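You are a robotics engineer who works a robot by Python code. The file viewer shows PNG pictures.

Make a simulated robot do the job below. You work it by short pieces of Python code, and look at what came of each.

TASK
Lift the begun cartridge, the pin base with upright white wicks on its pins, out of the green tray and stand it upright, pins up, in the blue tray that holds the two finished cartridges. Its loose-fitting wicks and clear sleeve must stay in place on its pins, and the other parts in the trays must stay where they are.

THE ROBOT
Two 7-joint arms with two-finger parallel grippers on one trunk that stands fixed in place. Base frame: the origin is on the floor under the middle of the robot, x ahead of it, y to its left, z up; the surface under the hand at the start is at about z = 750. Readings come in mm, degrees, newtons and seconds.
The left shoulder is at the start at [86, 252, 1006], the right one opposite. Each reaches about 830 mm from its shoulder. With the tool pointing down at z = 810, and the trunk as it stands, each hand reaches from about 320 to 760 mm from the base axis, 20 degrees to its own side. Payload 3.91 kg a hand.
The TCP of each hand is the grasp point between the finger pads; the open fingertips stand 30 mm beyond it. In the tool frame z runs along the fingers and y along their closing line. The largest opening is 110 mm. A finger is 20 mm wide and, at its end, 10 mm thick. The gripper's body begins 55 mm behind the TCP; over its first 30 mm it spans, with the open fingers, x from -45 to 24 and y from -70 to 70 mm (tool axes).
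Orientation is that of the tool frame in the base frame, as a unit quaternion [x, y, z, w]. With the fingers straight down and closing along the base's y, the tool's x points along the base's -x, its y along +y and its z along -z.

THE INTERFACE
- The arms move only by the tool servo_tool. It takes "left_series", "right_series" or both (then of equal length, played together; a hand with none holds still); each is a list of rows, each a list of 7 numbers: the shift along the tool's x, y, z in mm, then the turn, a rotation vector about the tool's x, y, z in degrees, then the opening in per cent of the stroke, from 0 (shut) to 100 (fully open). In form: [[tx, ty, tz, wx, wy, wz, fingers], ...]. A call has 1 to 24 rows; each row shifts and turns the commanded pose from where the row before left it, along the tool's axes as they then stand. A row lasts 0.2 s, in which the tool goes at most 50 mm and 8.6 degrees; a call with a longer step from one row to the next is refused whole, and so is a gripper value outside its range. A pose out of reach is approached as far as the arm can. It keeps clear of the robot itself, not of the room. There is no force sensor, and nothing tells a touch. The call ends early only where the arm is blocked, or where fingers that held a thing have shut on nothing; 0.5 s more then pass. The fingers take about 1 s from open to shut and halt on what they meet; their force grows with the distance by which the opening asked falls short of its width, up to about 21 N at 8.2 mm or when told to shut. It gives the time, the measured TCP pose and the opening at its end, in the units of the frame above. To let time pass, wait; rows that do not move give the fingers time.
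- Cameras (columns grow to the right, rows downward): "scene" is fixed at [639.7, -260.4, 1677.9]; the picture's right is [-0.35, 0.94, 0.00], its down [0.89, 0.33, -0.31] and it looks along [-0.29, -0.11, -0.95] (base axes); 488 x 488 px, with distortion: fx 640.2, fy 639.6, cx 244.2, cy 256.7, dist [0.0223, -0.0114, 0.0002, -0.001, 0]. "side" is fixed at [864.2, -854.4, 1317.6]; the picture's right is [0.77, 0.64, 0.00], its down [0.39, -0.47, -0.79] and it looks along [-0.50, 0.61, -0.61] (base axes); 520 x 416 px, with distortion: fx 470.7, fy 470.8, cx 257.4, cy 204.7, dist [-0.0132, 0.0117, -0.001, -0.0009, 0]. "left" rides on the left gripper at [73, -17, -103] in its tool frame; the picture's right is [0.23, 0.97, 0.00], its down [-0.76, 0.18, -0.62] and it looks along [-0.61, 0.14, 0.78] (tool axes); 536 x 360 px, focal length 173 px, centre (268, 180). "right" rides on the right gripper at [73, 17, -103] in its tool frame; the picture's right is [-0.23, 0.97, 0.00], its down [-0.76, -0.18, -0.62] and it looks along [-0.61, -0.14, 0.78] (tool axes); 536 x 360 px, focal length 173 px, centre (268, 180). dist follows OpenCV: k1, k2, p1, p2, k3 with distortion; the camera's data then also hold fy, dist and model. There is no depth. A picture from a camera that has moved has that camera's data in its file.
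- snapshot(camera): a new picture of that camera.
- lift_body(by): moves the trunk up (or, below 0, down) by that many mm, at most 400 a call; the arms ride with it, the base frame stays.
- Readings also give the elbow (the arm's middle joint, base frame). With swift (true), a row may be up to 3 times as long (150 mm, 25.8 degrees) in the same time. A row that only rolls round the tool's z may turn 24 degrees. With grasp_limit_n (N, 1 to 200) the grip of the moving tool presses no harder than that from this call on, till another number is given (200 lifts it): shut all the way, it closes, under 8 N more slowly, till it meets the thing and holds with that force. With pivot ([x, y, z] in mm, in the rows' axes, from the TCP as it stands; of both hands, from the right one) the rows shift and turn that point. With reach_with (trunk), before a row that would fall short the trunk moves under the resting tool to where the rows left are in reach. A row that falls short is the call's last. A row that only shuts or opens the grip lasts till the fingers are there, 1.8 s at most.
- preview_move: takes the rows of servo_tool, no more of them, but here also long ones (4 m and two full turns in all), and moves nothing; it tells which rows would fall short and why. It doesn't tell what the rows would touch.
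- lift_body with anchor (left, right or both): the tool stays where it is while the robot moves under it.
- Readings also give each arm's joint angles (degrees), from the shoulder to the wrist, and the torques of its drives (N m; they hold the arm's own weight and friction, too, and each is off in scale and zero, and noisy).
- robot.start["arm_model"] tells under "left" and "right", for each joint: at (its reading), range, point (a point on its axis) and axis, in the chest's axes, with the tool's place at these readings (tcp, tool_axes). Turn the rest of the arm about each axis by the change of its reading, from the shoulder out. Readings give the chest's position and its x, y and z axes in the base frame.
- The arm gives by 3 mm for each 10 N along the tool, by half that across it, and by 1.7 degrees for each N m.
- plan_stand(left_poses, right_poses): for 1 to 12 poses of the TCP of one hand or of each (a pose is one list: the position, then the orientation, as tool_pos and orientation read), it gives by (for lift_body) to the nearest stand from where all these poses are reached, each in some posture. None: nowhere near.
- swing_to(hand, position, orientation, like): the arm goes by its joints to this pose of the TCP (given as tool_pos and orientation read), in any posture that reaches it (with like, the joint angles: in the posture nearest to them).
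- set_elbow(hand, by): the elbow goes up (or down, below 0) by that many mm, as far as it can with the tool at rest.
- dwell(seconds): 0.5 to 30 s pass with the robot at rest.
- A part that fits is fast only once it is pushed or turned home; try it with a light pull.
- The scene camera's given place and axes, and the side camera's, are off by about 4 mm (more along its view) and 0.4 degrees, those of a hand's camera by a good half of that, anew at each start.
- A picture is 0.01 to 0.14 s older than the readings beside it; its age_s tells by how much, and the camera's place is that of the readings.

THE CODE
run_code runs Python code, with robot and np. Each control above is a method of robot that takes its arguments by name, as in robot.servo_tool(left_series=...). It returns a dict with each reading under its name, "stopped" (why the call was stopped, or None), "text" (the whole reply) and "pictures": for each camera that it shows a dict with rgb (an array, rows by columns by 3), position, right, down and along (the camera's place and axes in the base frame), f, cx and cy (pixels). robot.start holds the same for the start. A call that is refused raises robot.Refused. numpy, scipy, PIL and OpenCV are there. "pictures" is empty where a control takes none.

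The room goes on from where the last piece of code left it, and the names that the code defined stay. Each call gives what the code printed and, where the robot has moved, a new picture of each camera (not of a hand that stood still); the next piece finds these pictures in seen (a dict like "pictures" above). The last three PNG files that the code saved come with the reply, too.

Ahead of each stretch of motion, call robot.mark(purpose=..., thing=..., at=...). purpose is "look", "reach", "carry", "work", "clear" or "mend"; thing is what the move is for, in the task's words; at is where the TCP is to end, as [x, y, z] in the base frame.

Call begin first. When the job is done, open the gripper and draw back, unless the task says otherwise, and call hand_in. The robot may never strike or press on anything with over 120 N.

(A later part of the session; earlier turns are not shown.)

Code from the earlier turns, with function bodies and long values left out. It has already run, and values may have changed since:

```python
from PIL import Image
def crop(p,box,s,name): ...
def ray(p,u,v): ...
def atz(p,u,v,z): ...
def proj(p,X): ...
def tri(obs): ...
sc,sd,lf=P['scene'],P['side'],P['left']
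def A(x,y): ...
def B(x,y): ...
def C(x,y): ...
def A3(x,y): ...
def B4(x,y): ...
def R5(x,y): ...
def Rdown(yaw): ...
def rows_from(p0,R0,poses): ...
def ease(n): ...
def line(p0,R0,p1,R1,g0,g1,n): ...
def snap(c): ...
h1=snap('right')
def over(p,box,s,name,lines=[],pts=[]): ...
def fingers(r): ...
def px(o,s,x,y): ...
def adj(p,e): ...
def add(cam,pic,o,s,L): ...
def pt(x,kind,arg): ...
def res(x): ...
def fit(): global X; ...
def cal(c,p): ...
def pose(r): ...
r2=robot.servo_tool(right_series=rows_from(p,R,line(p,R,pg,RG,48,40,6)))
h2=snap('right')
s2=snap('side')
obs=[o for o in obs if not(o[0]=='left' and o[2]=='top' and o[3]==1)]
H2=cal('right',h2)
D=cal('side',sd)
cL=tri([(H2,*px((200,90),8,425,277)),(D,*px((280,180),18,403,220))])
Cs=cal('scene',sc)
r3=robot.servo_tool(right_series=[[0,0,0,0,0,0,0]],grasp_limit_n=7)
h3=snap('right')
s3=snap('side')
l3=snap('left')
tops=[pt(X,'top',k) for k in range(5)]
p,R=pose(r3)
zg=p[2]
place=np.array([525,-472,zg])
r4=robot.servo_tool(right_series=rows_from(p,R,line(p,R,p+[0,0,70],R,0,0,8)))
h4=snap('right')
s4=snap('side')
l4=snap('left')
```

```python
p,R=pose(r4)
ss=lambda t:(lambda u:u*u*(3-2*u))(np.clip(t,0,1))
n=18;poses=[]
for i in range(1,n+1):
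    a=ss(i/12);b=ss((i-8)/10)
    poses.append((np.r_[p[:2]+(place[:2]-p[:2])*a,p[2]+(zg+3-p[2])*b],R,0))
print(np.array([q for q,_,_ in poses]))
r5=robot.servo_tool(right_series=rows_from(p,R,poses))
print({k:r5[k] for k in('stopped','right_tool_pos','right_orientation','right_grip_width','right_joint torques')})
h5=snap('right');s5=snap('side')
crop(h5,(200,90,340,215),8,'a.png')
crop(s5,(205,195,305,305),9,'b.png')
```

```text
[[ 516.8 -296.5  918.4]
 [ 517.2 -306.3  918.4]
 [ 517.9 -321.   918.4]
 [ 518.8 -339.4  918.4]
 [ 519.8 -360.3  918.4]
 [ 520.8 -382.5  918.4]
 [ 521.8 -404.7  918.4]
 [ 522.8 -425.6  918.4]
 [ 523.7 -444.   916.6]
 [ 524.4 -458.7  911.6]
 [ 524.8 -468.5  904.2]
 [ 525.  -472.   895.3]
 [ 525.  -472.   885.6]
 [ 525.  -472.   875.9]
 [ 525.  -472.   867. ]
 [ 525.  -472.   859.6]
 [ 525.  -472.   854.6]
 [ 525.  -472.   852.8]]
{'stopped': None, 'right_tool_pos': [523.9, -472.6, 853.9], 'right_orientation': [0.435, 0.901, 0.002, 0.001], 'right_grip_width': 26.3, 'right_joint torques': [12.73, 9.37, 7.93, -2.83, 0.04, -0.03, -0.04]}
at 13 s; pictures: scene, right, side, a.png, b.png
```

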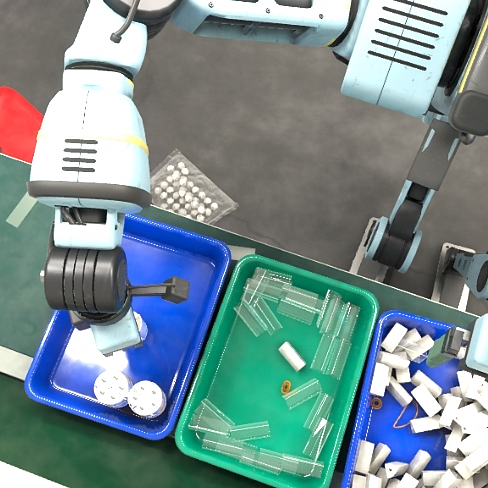

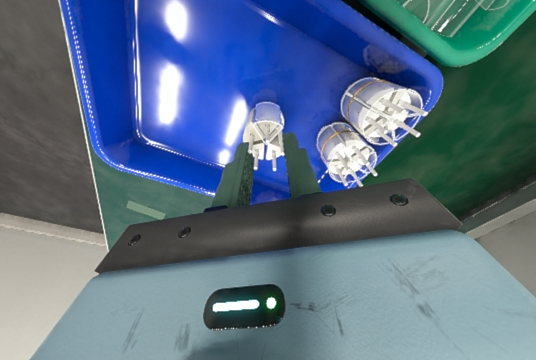

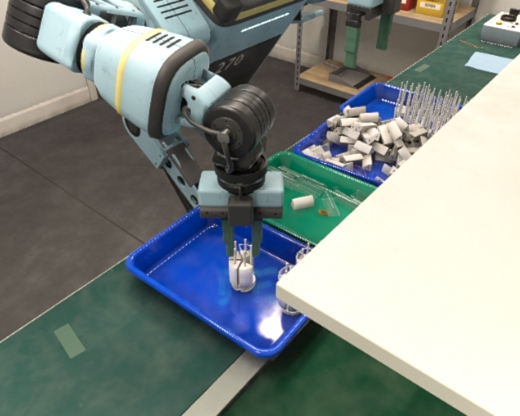

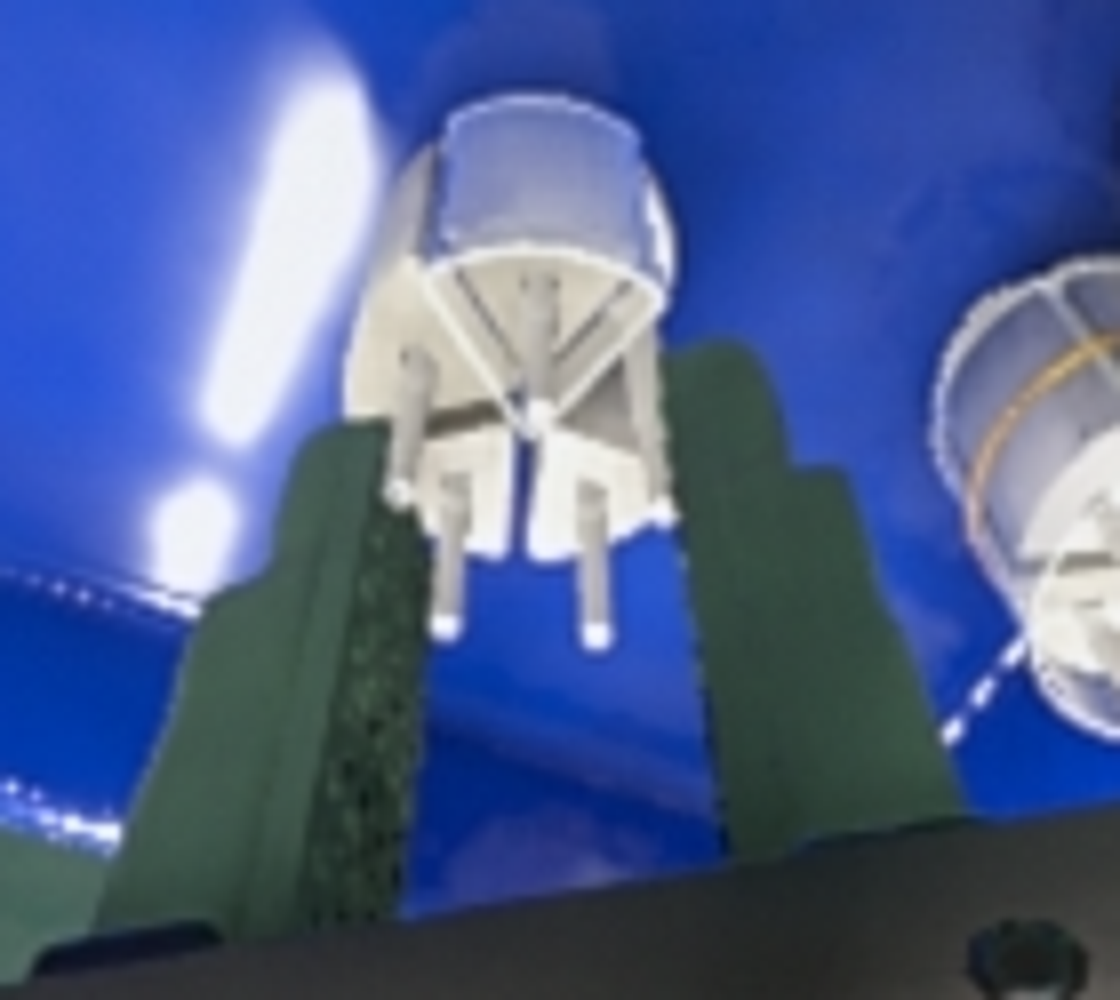

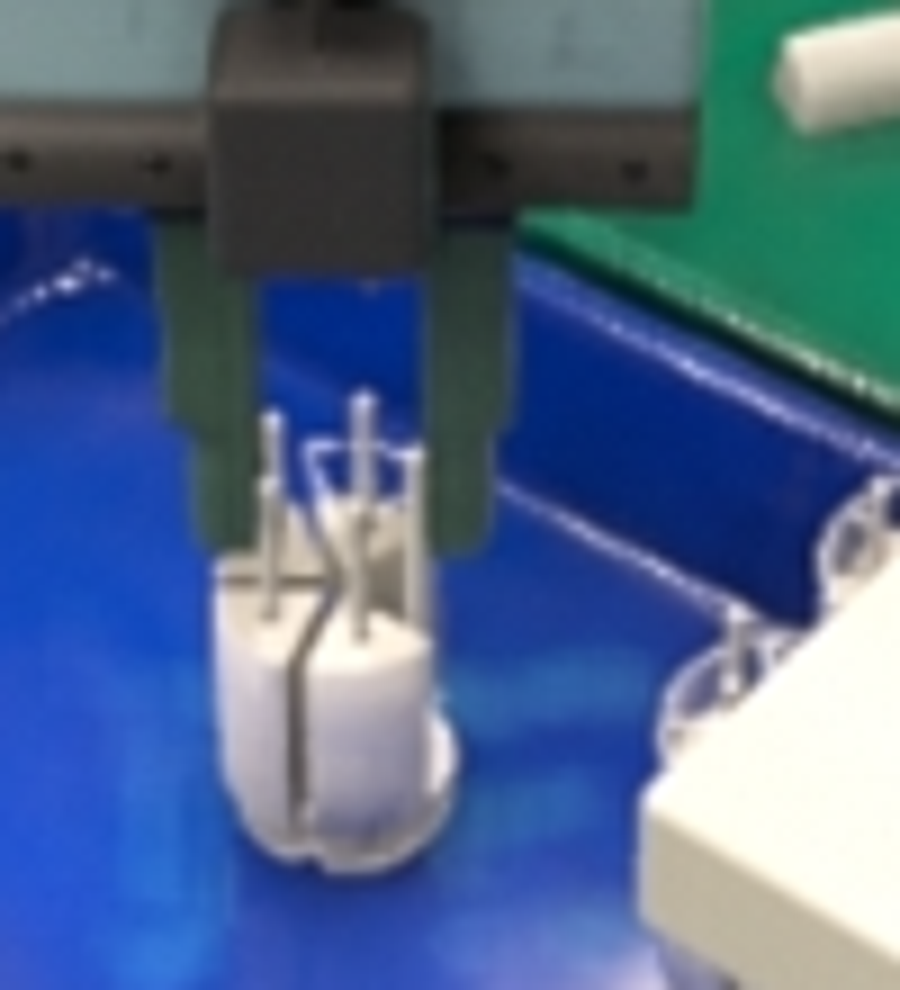

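```python
p,R=pose(r5)
r6=robot.servo_tool(right_series=rows_from(p,R,line(p,R,np.r_[p[:2],zg-1.0],R,0,0,3)))
print({k:r6[k] for k in('stopped','right_tool_pos','right_orientation','right_grip_width','right_joint torques')})
h6=snap('right');s6=snap('side')
crop(h6,(200,90,340,215),8,'a.png')
crop(s6,(205,195,305,305),9,'b.png')
```

```text
{'stopped': None, 'right_tool_pos': [523.8, -472.1, 848.3], 'right_orientation': [0.435, 0.9, 0.0, 0.002], 'right_grip_width': 26.3, 'right_joint torques': [11.83, 9.46, 7.18, -2.01, 0.15, 0.12, 0.01]}
at 14 s; pictures: scene, right, side, a.png, b.png
```

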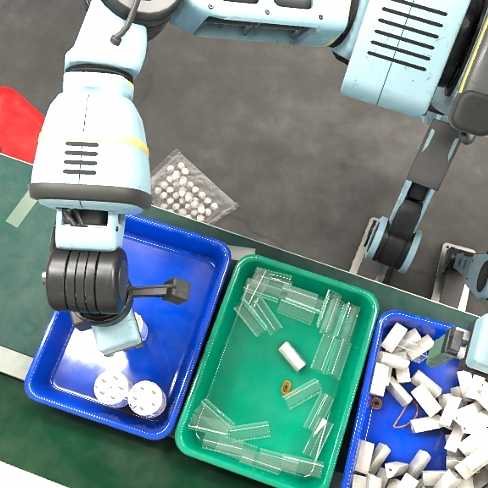

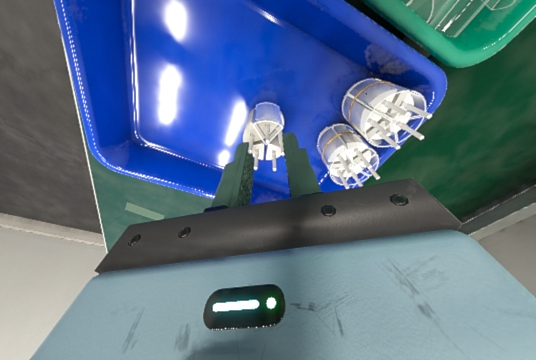

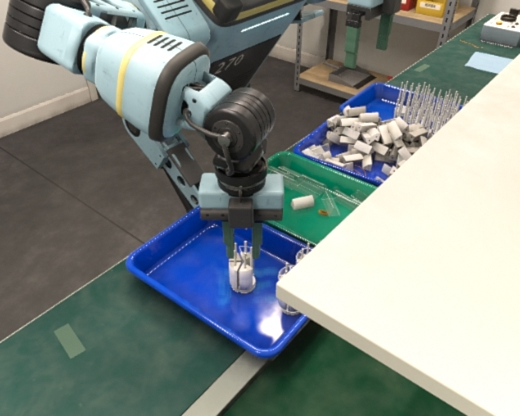

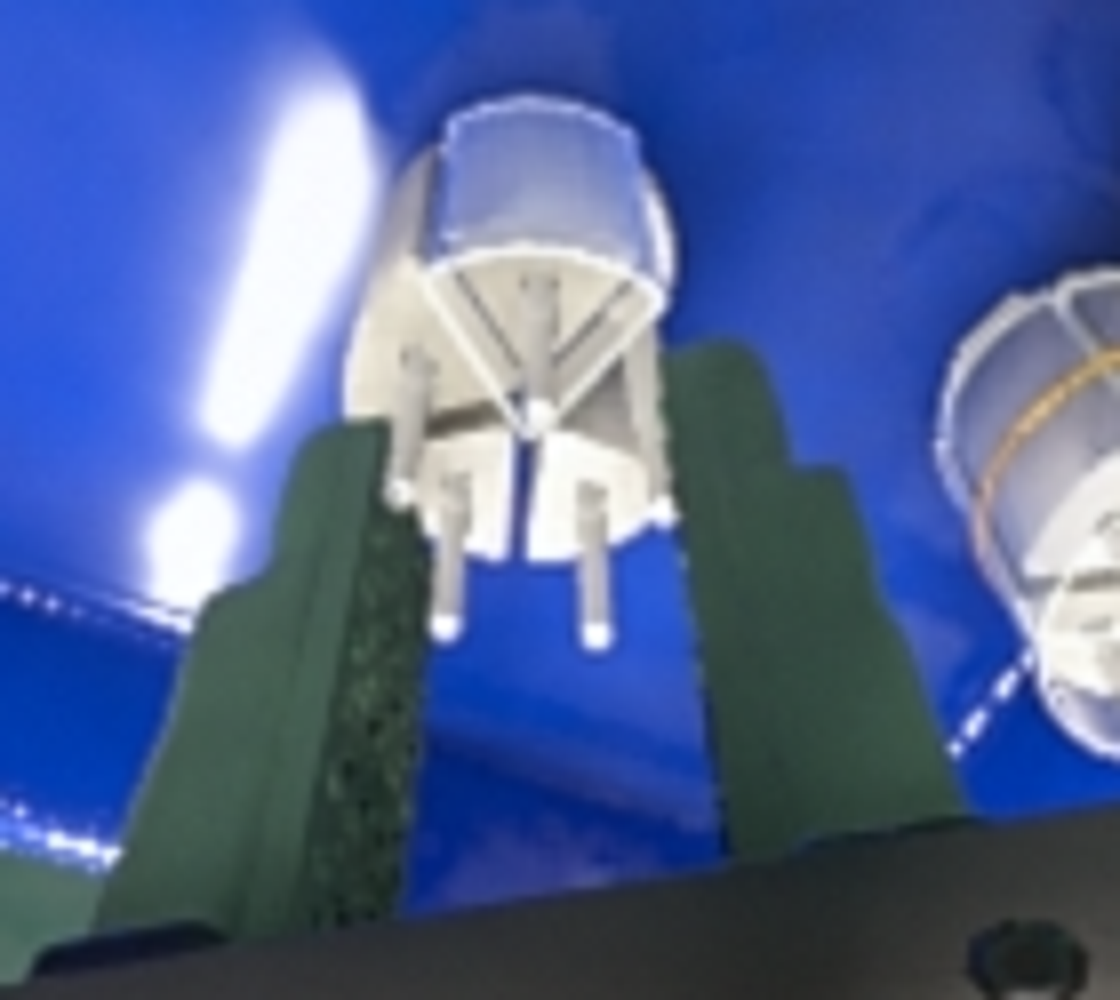

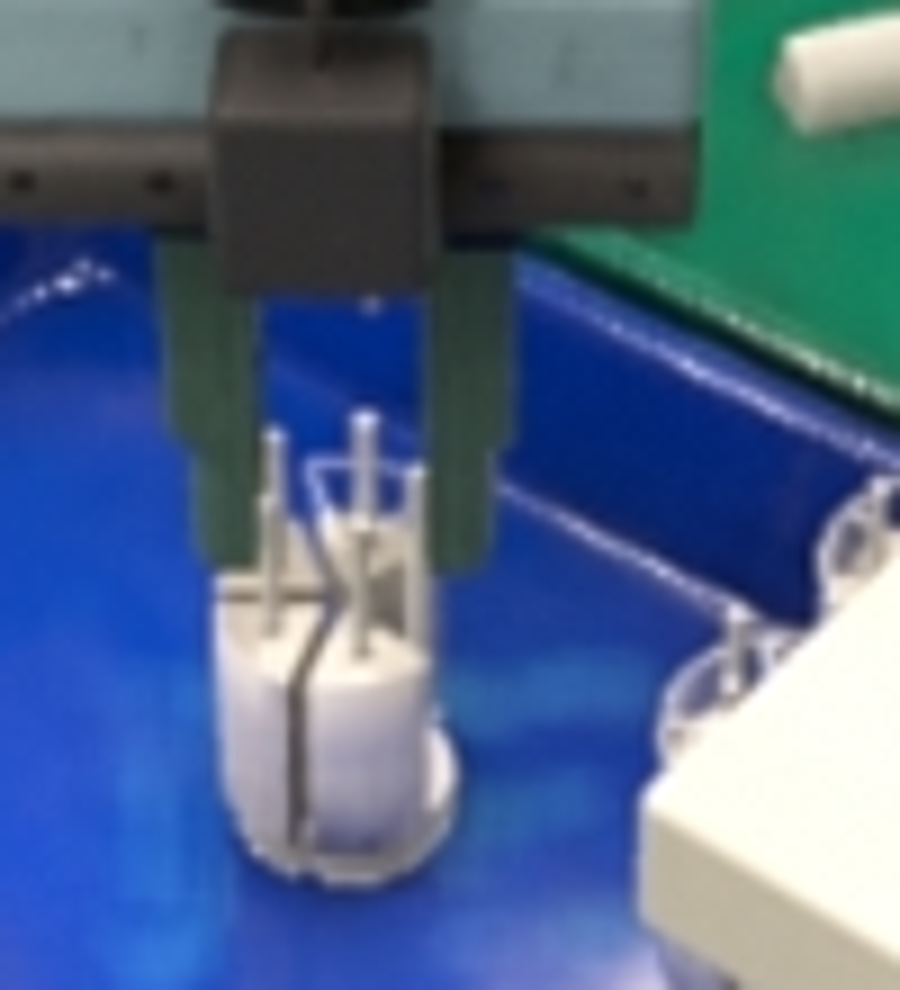

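```python
p,R=pose(r6);end=np.array([420,-472,975.])
robot.mark(purpose='clear',thing='begun cartridge',at=end.tolist())
r7=robot.servo_tool(right_series=[[0,0,0,0,0,0,48]])
print({k:r7[k] for k in('stopped','right_tool_pos','right_grip_width')})
if r7['right_grip_width']>45:
    p,R=pose(r7);poses=[]
    for i in range(1,13):
        a=ss((i-3)/9);b=ss(i/10)
        poses.append((np.r_[p[:2]+(end[:2]-p[:2])*a,p[2]+(end[2]-p[2])*b],R,48+52*ss((i-3)/7)))
    r8=robot.servo_tool(right_series=rows_from(p,R,poses))
    print({k:r8[k] for k in('stopped','right_tool_pos','right_grip_width')})
s8=snap('side');c8=snap('scene')
crop(c8,(0,180,400,488),3,'a.png')
crop(s8,(205,215,305,315),9,'b.png')
d=np.abs(c8['rgb'].astype(int)-sc['rgb']).max(2)
Image.fromarray(np.clip(d*3,0,255).astype('uint8')).resize((976,976)).save('c.png')
```

```text
{'stopped': None, 'right_tool_pos': [522.6, -471.4, 848.6], 'right_grip_width': 52.2}
{'stopped': None, 'right_tool_pos': [420.8, -474.4, 975.4], 'right_grip_width': 109.8}
at 17 s; pictures: scene, right, side, a.png, b.png, c.png
```

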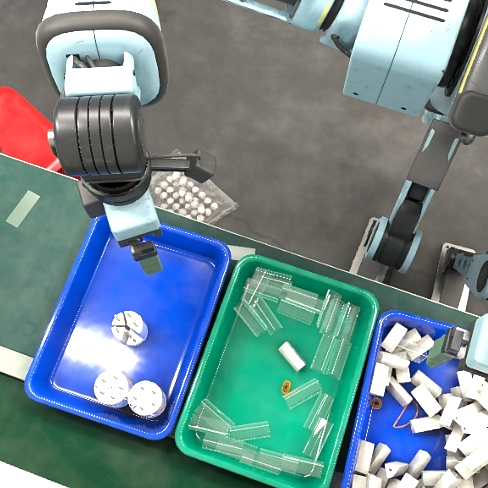

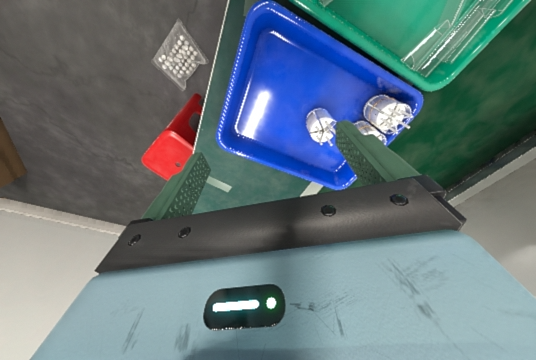

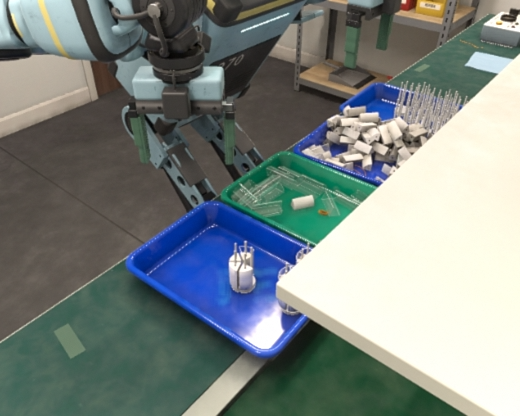

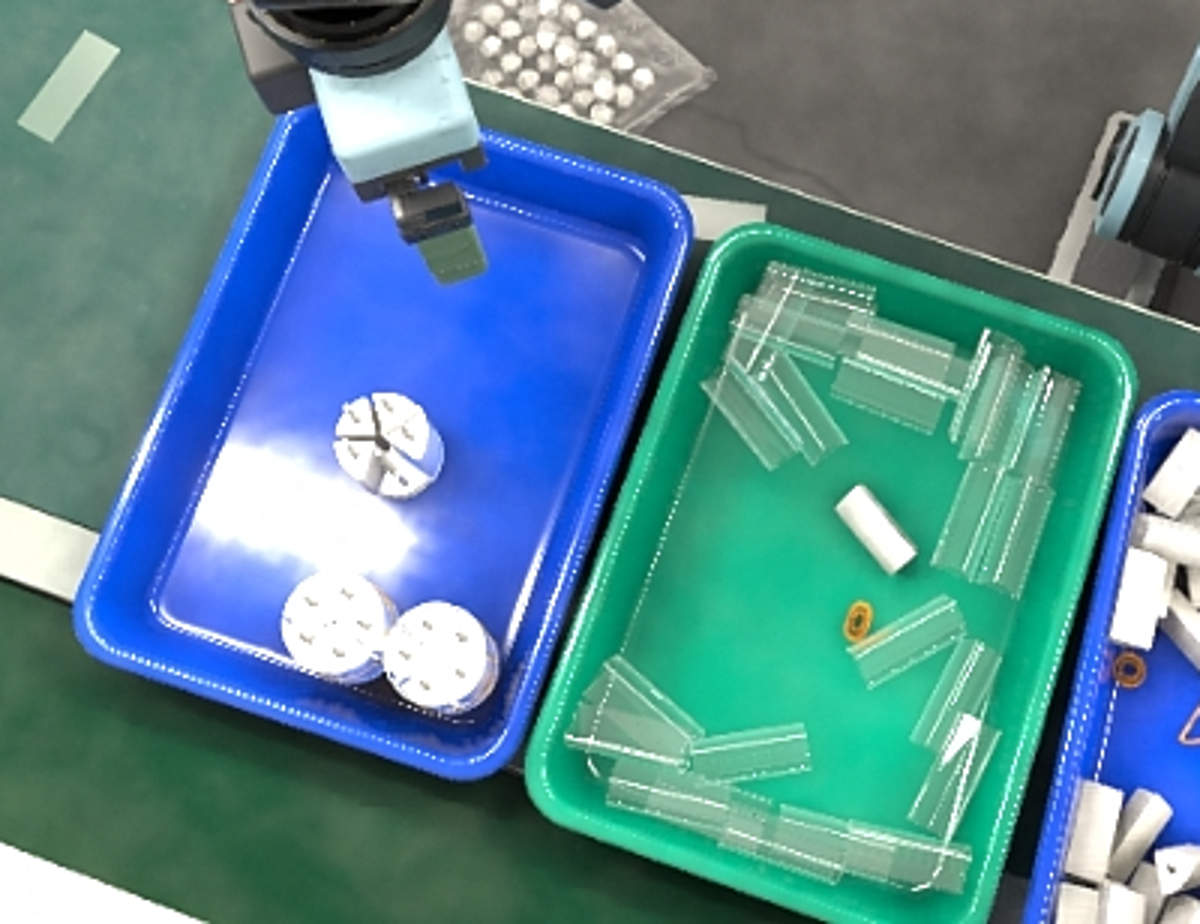

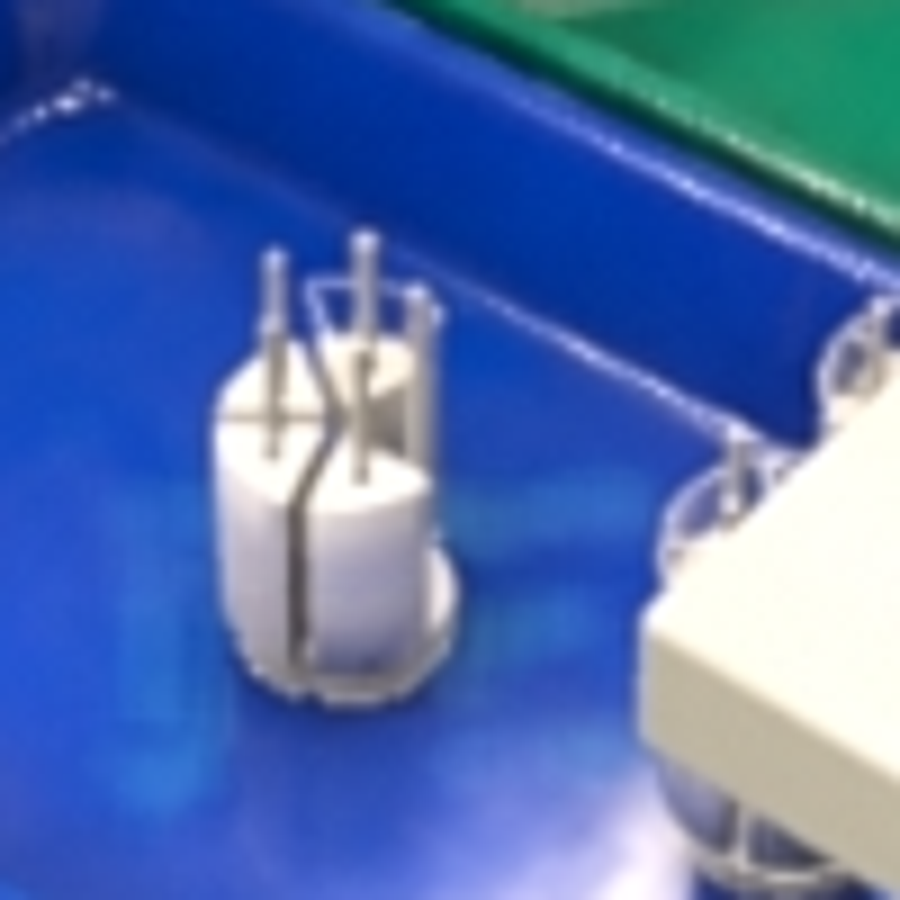

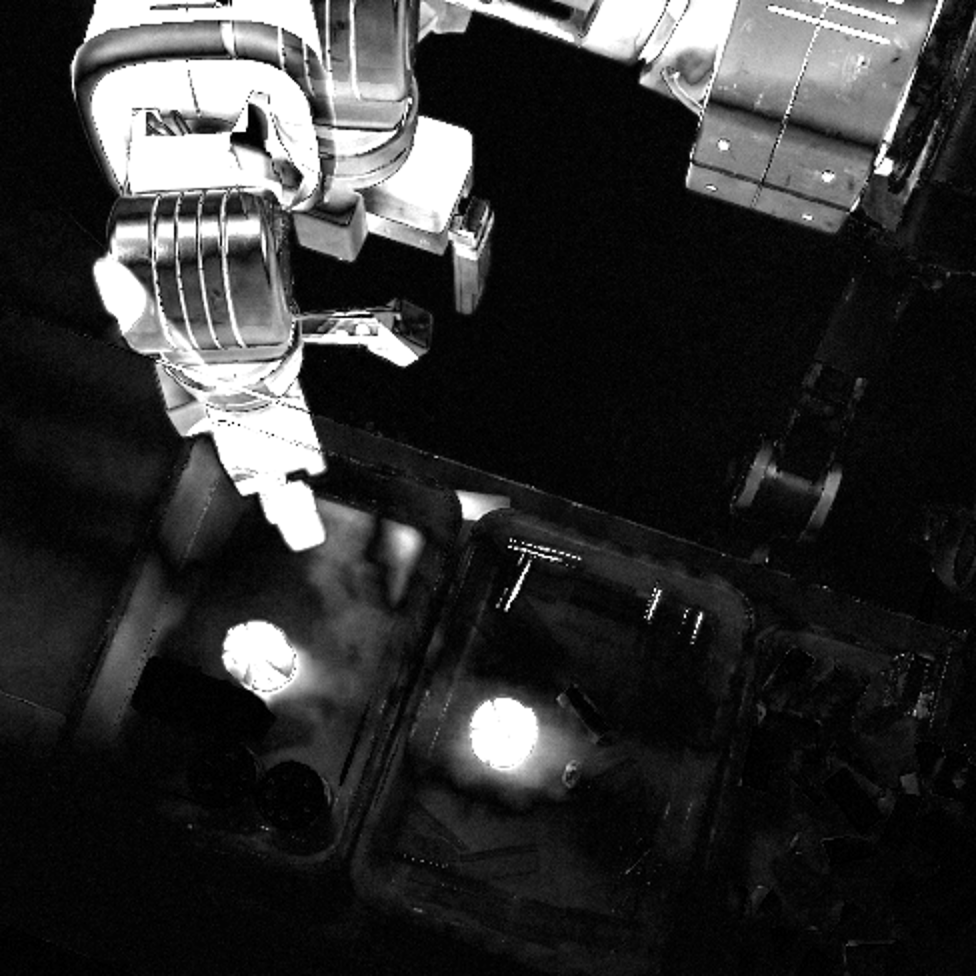

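Request:
hand_in()

```text
Handed in.
```

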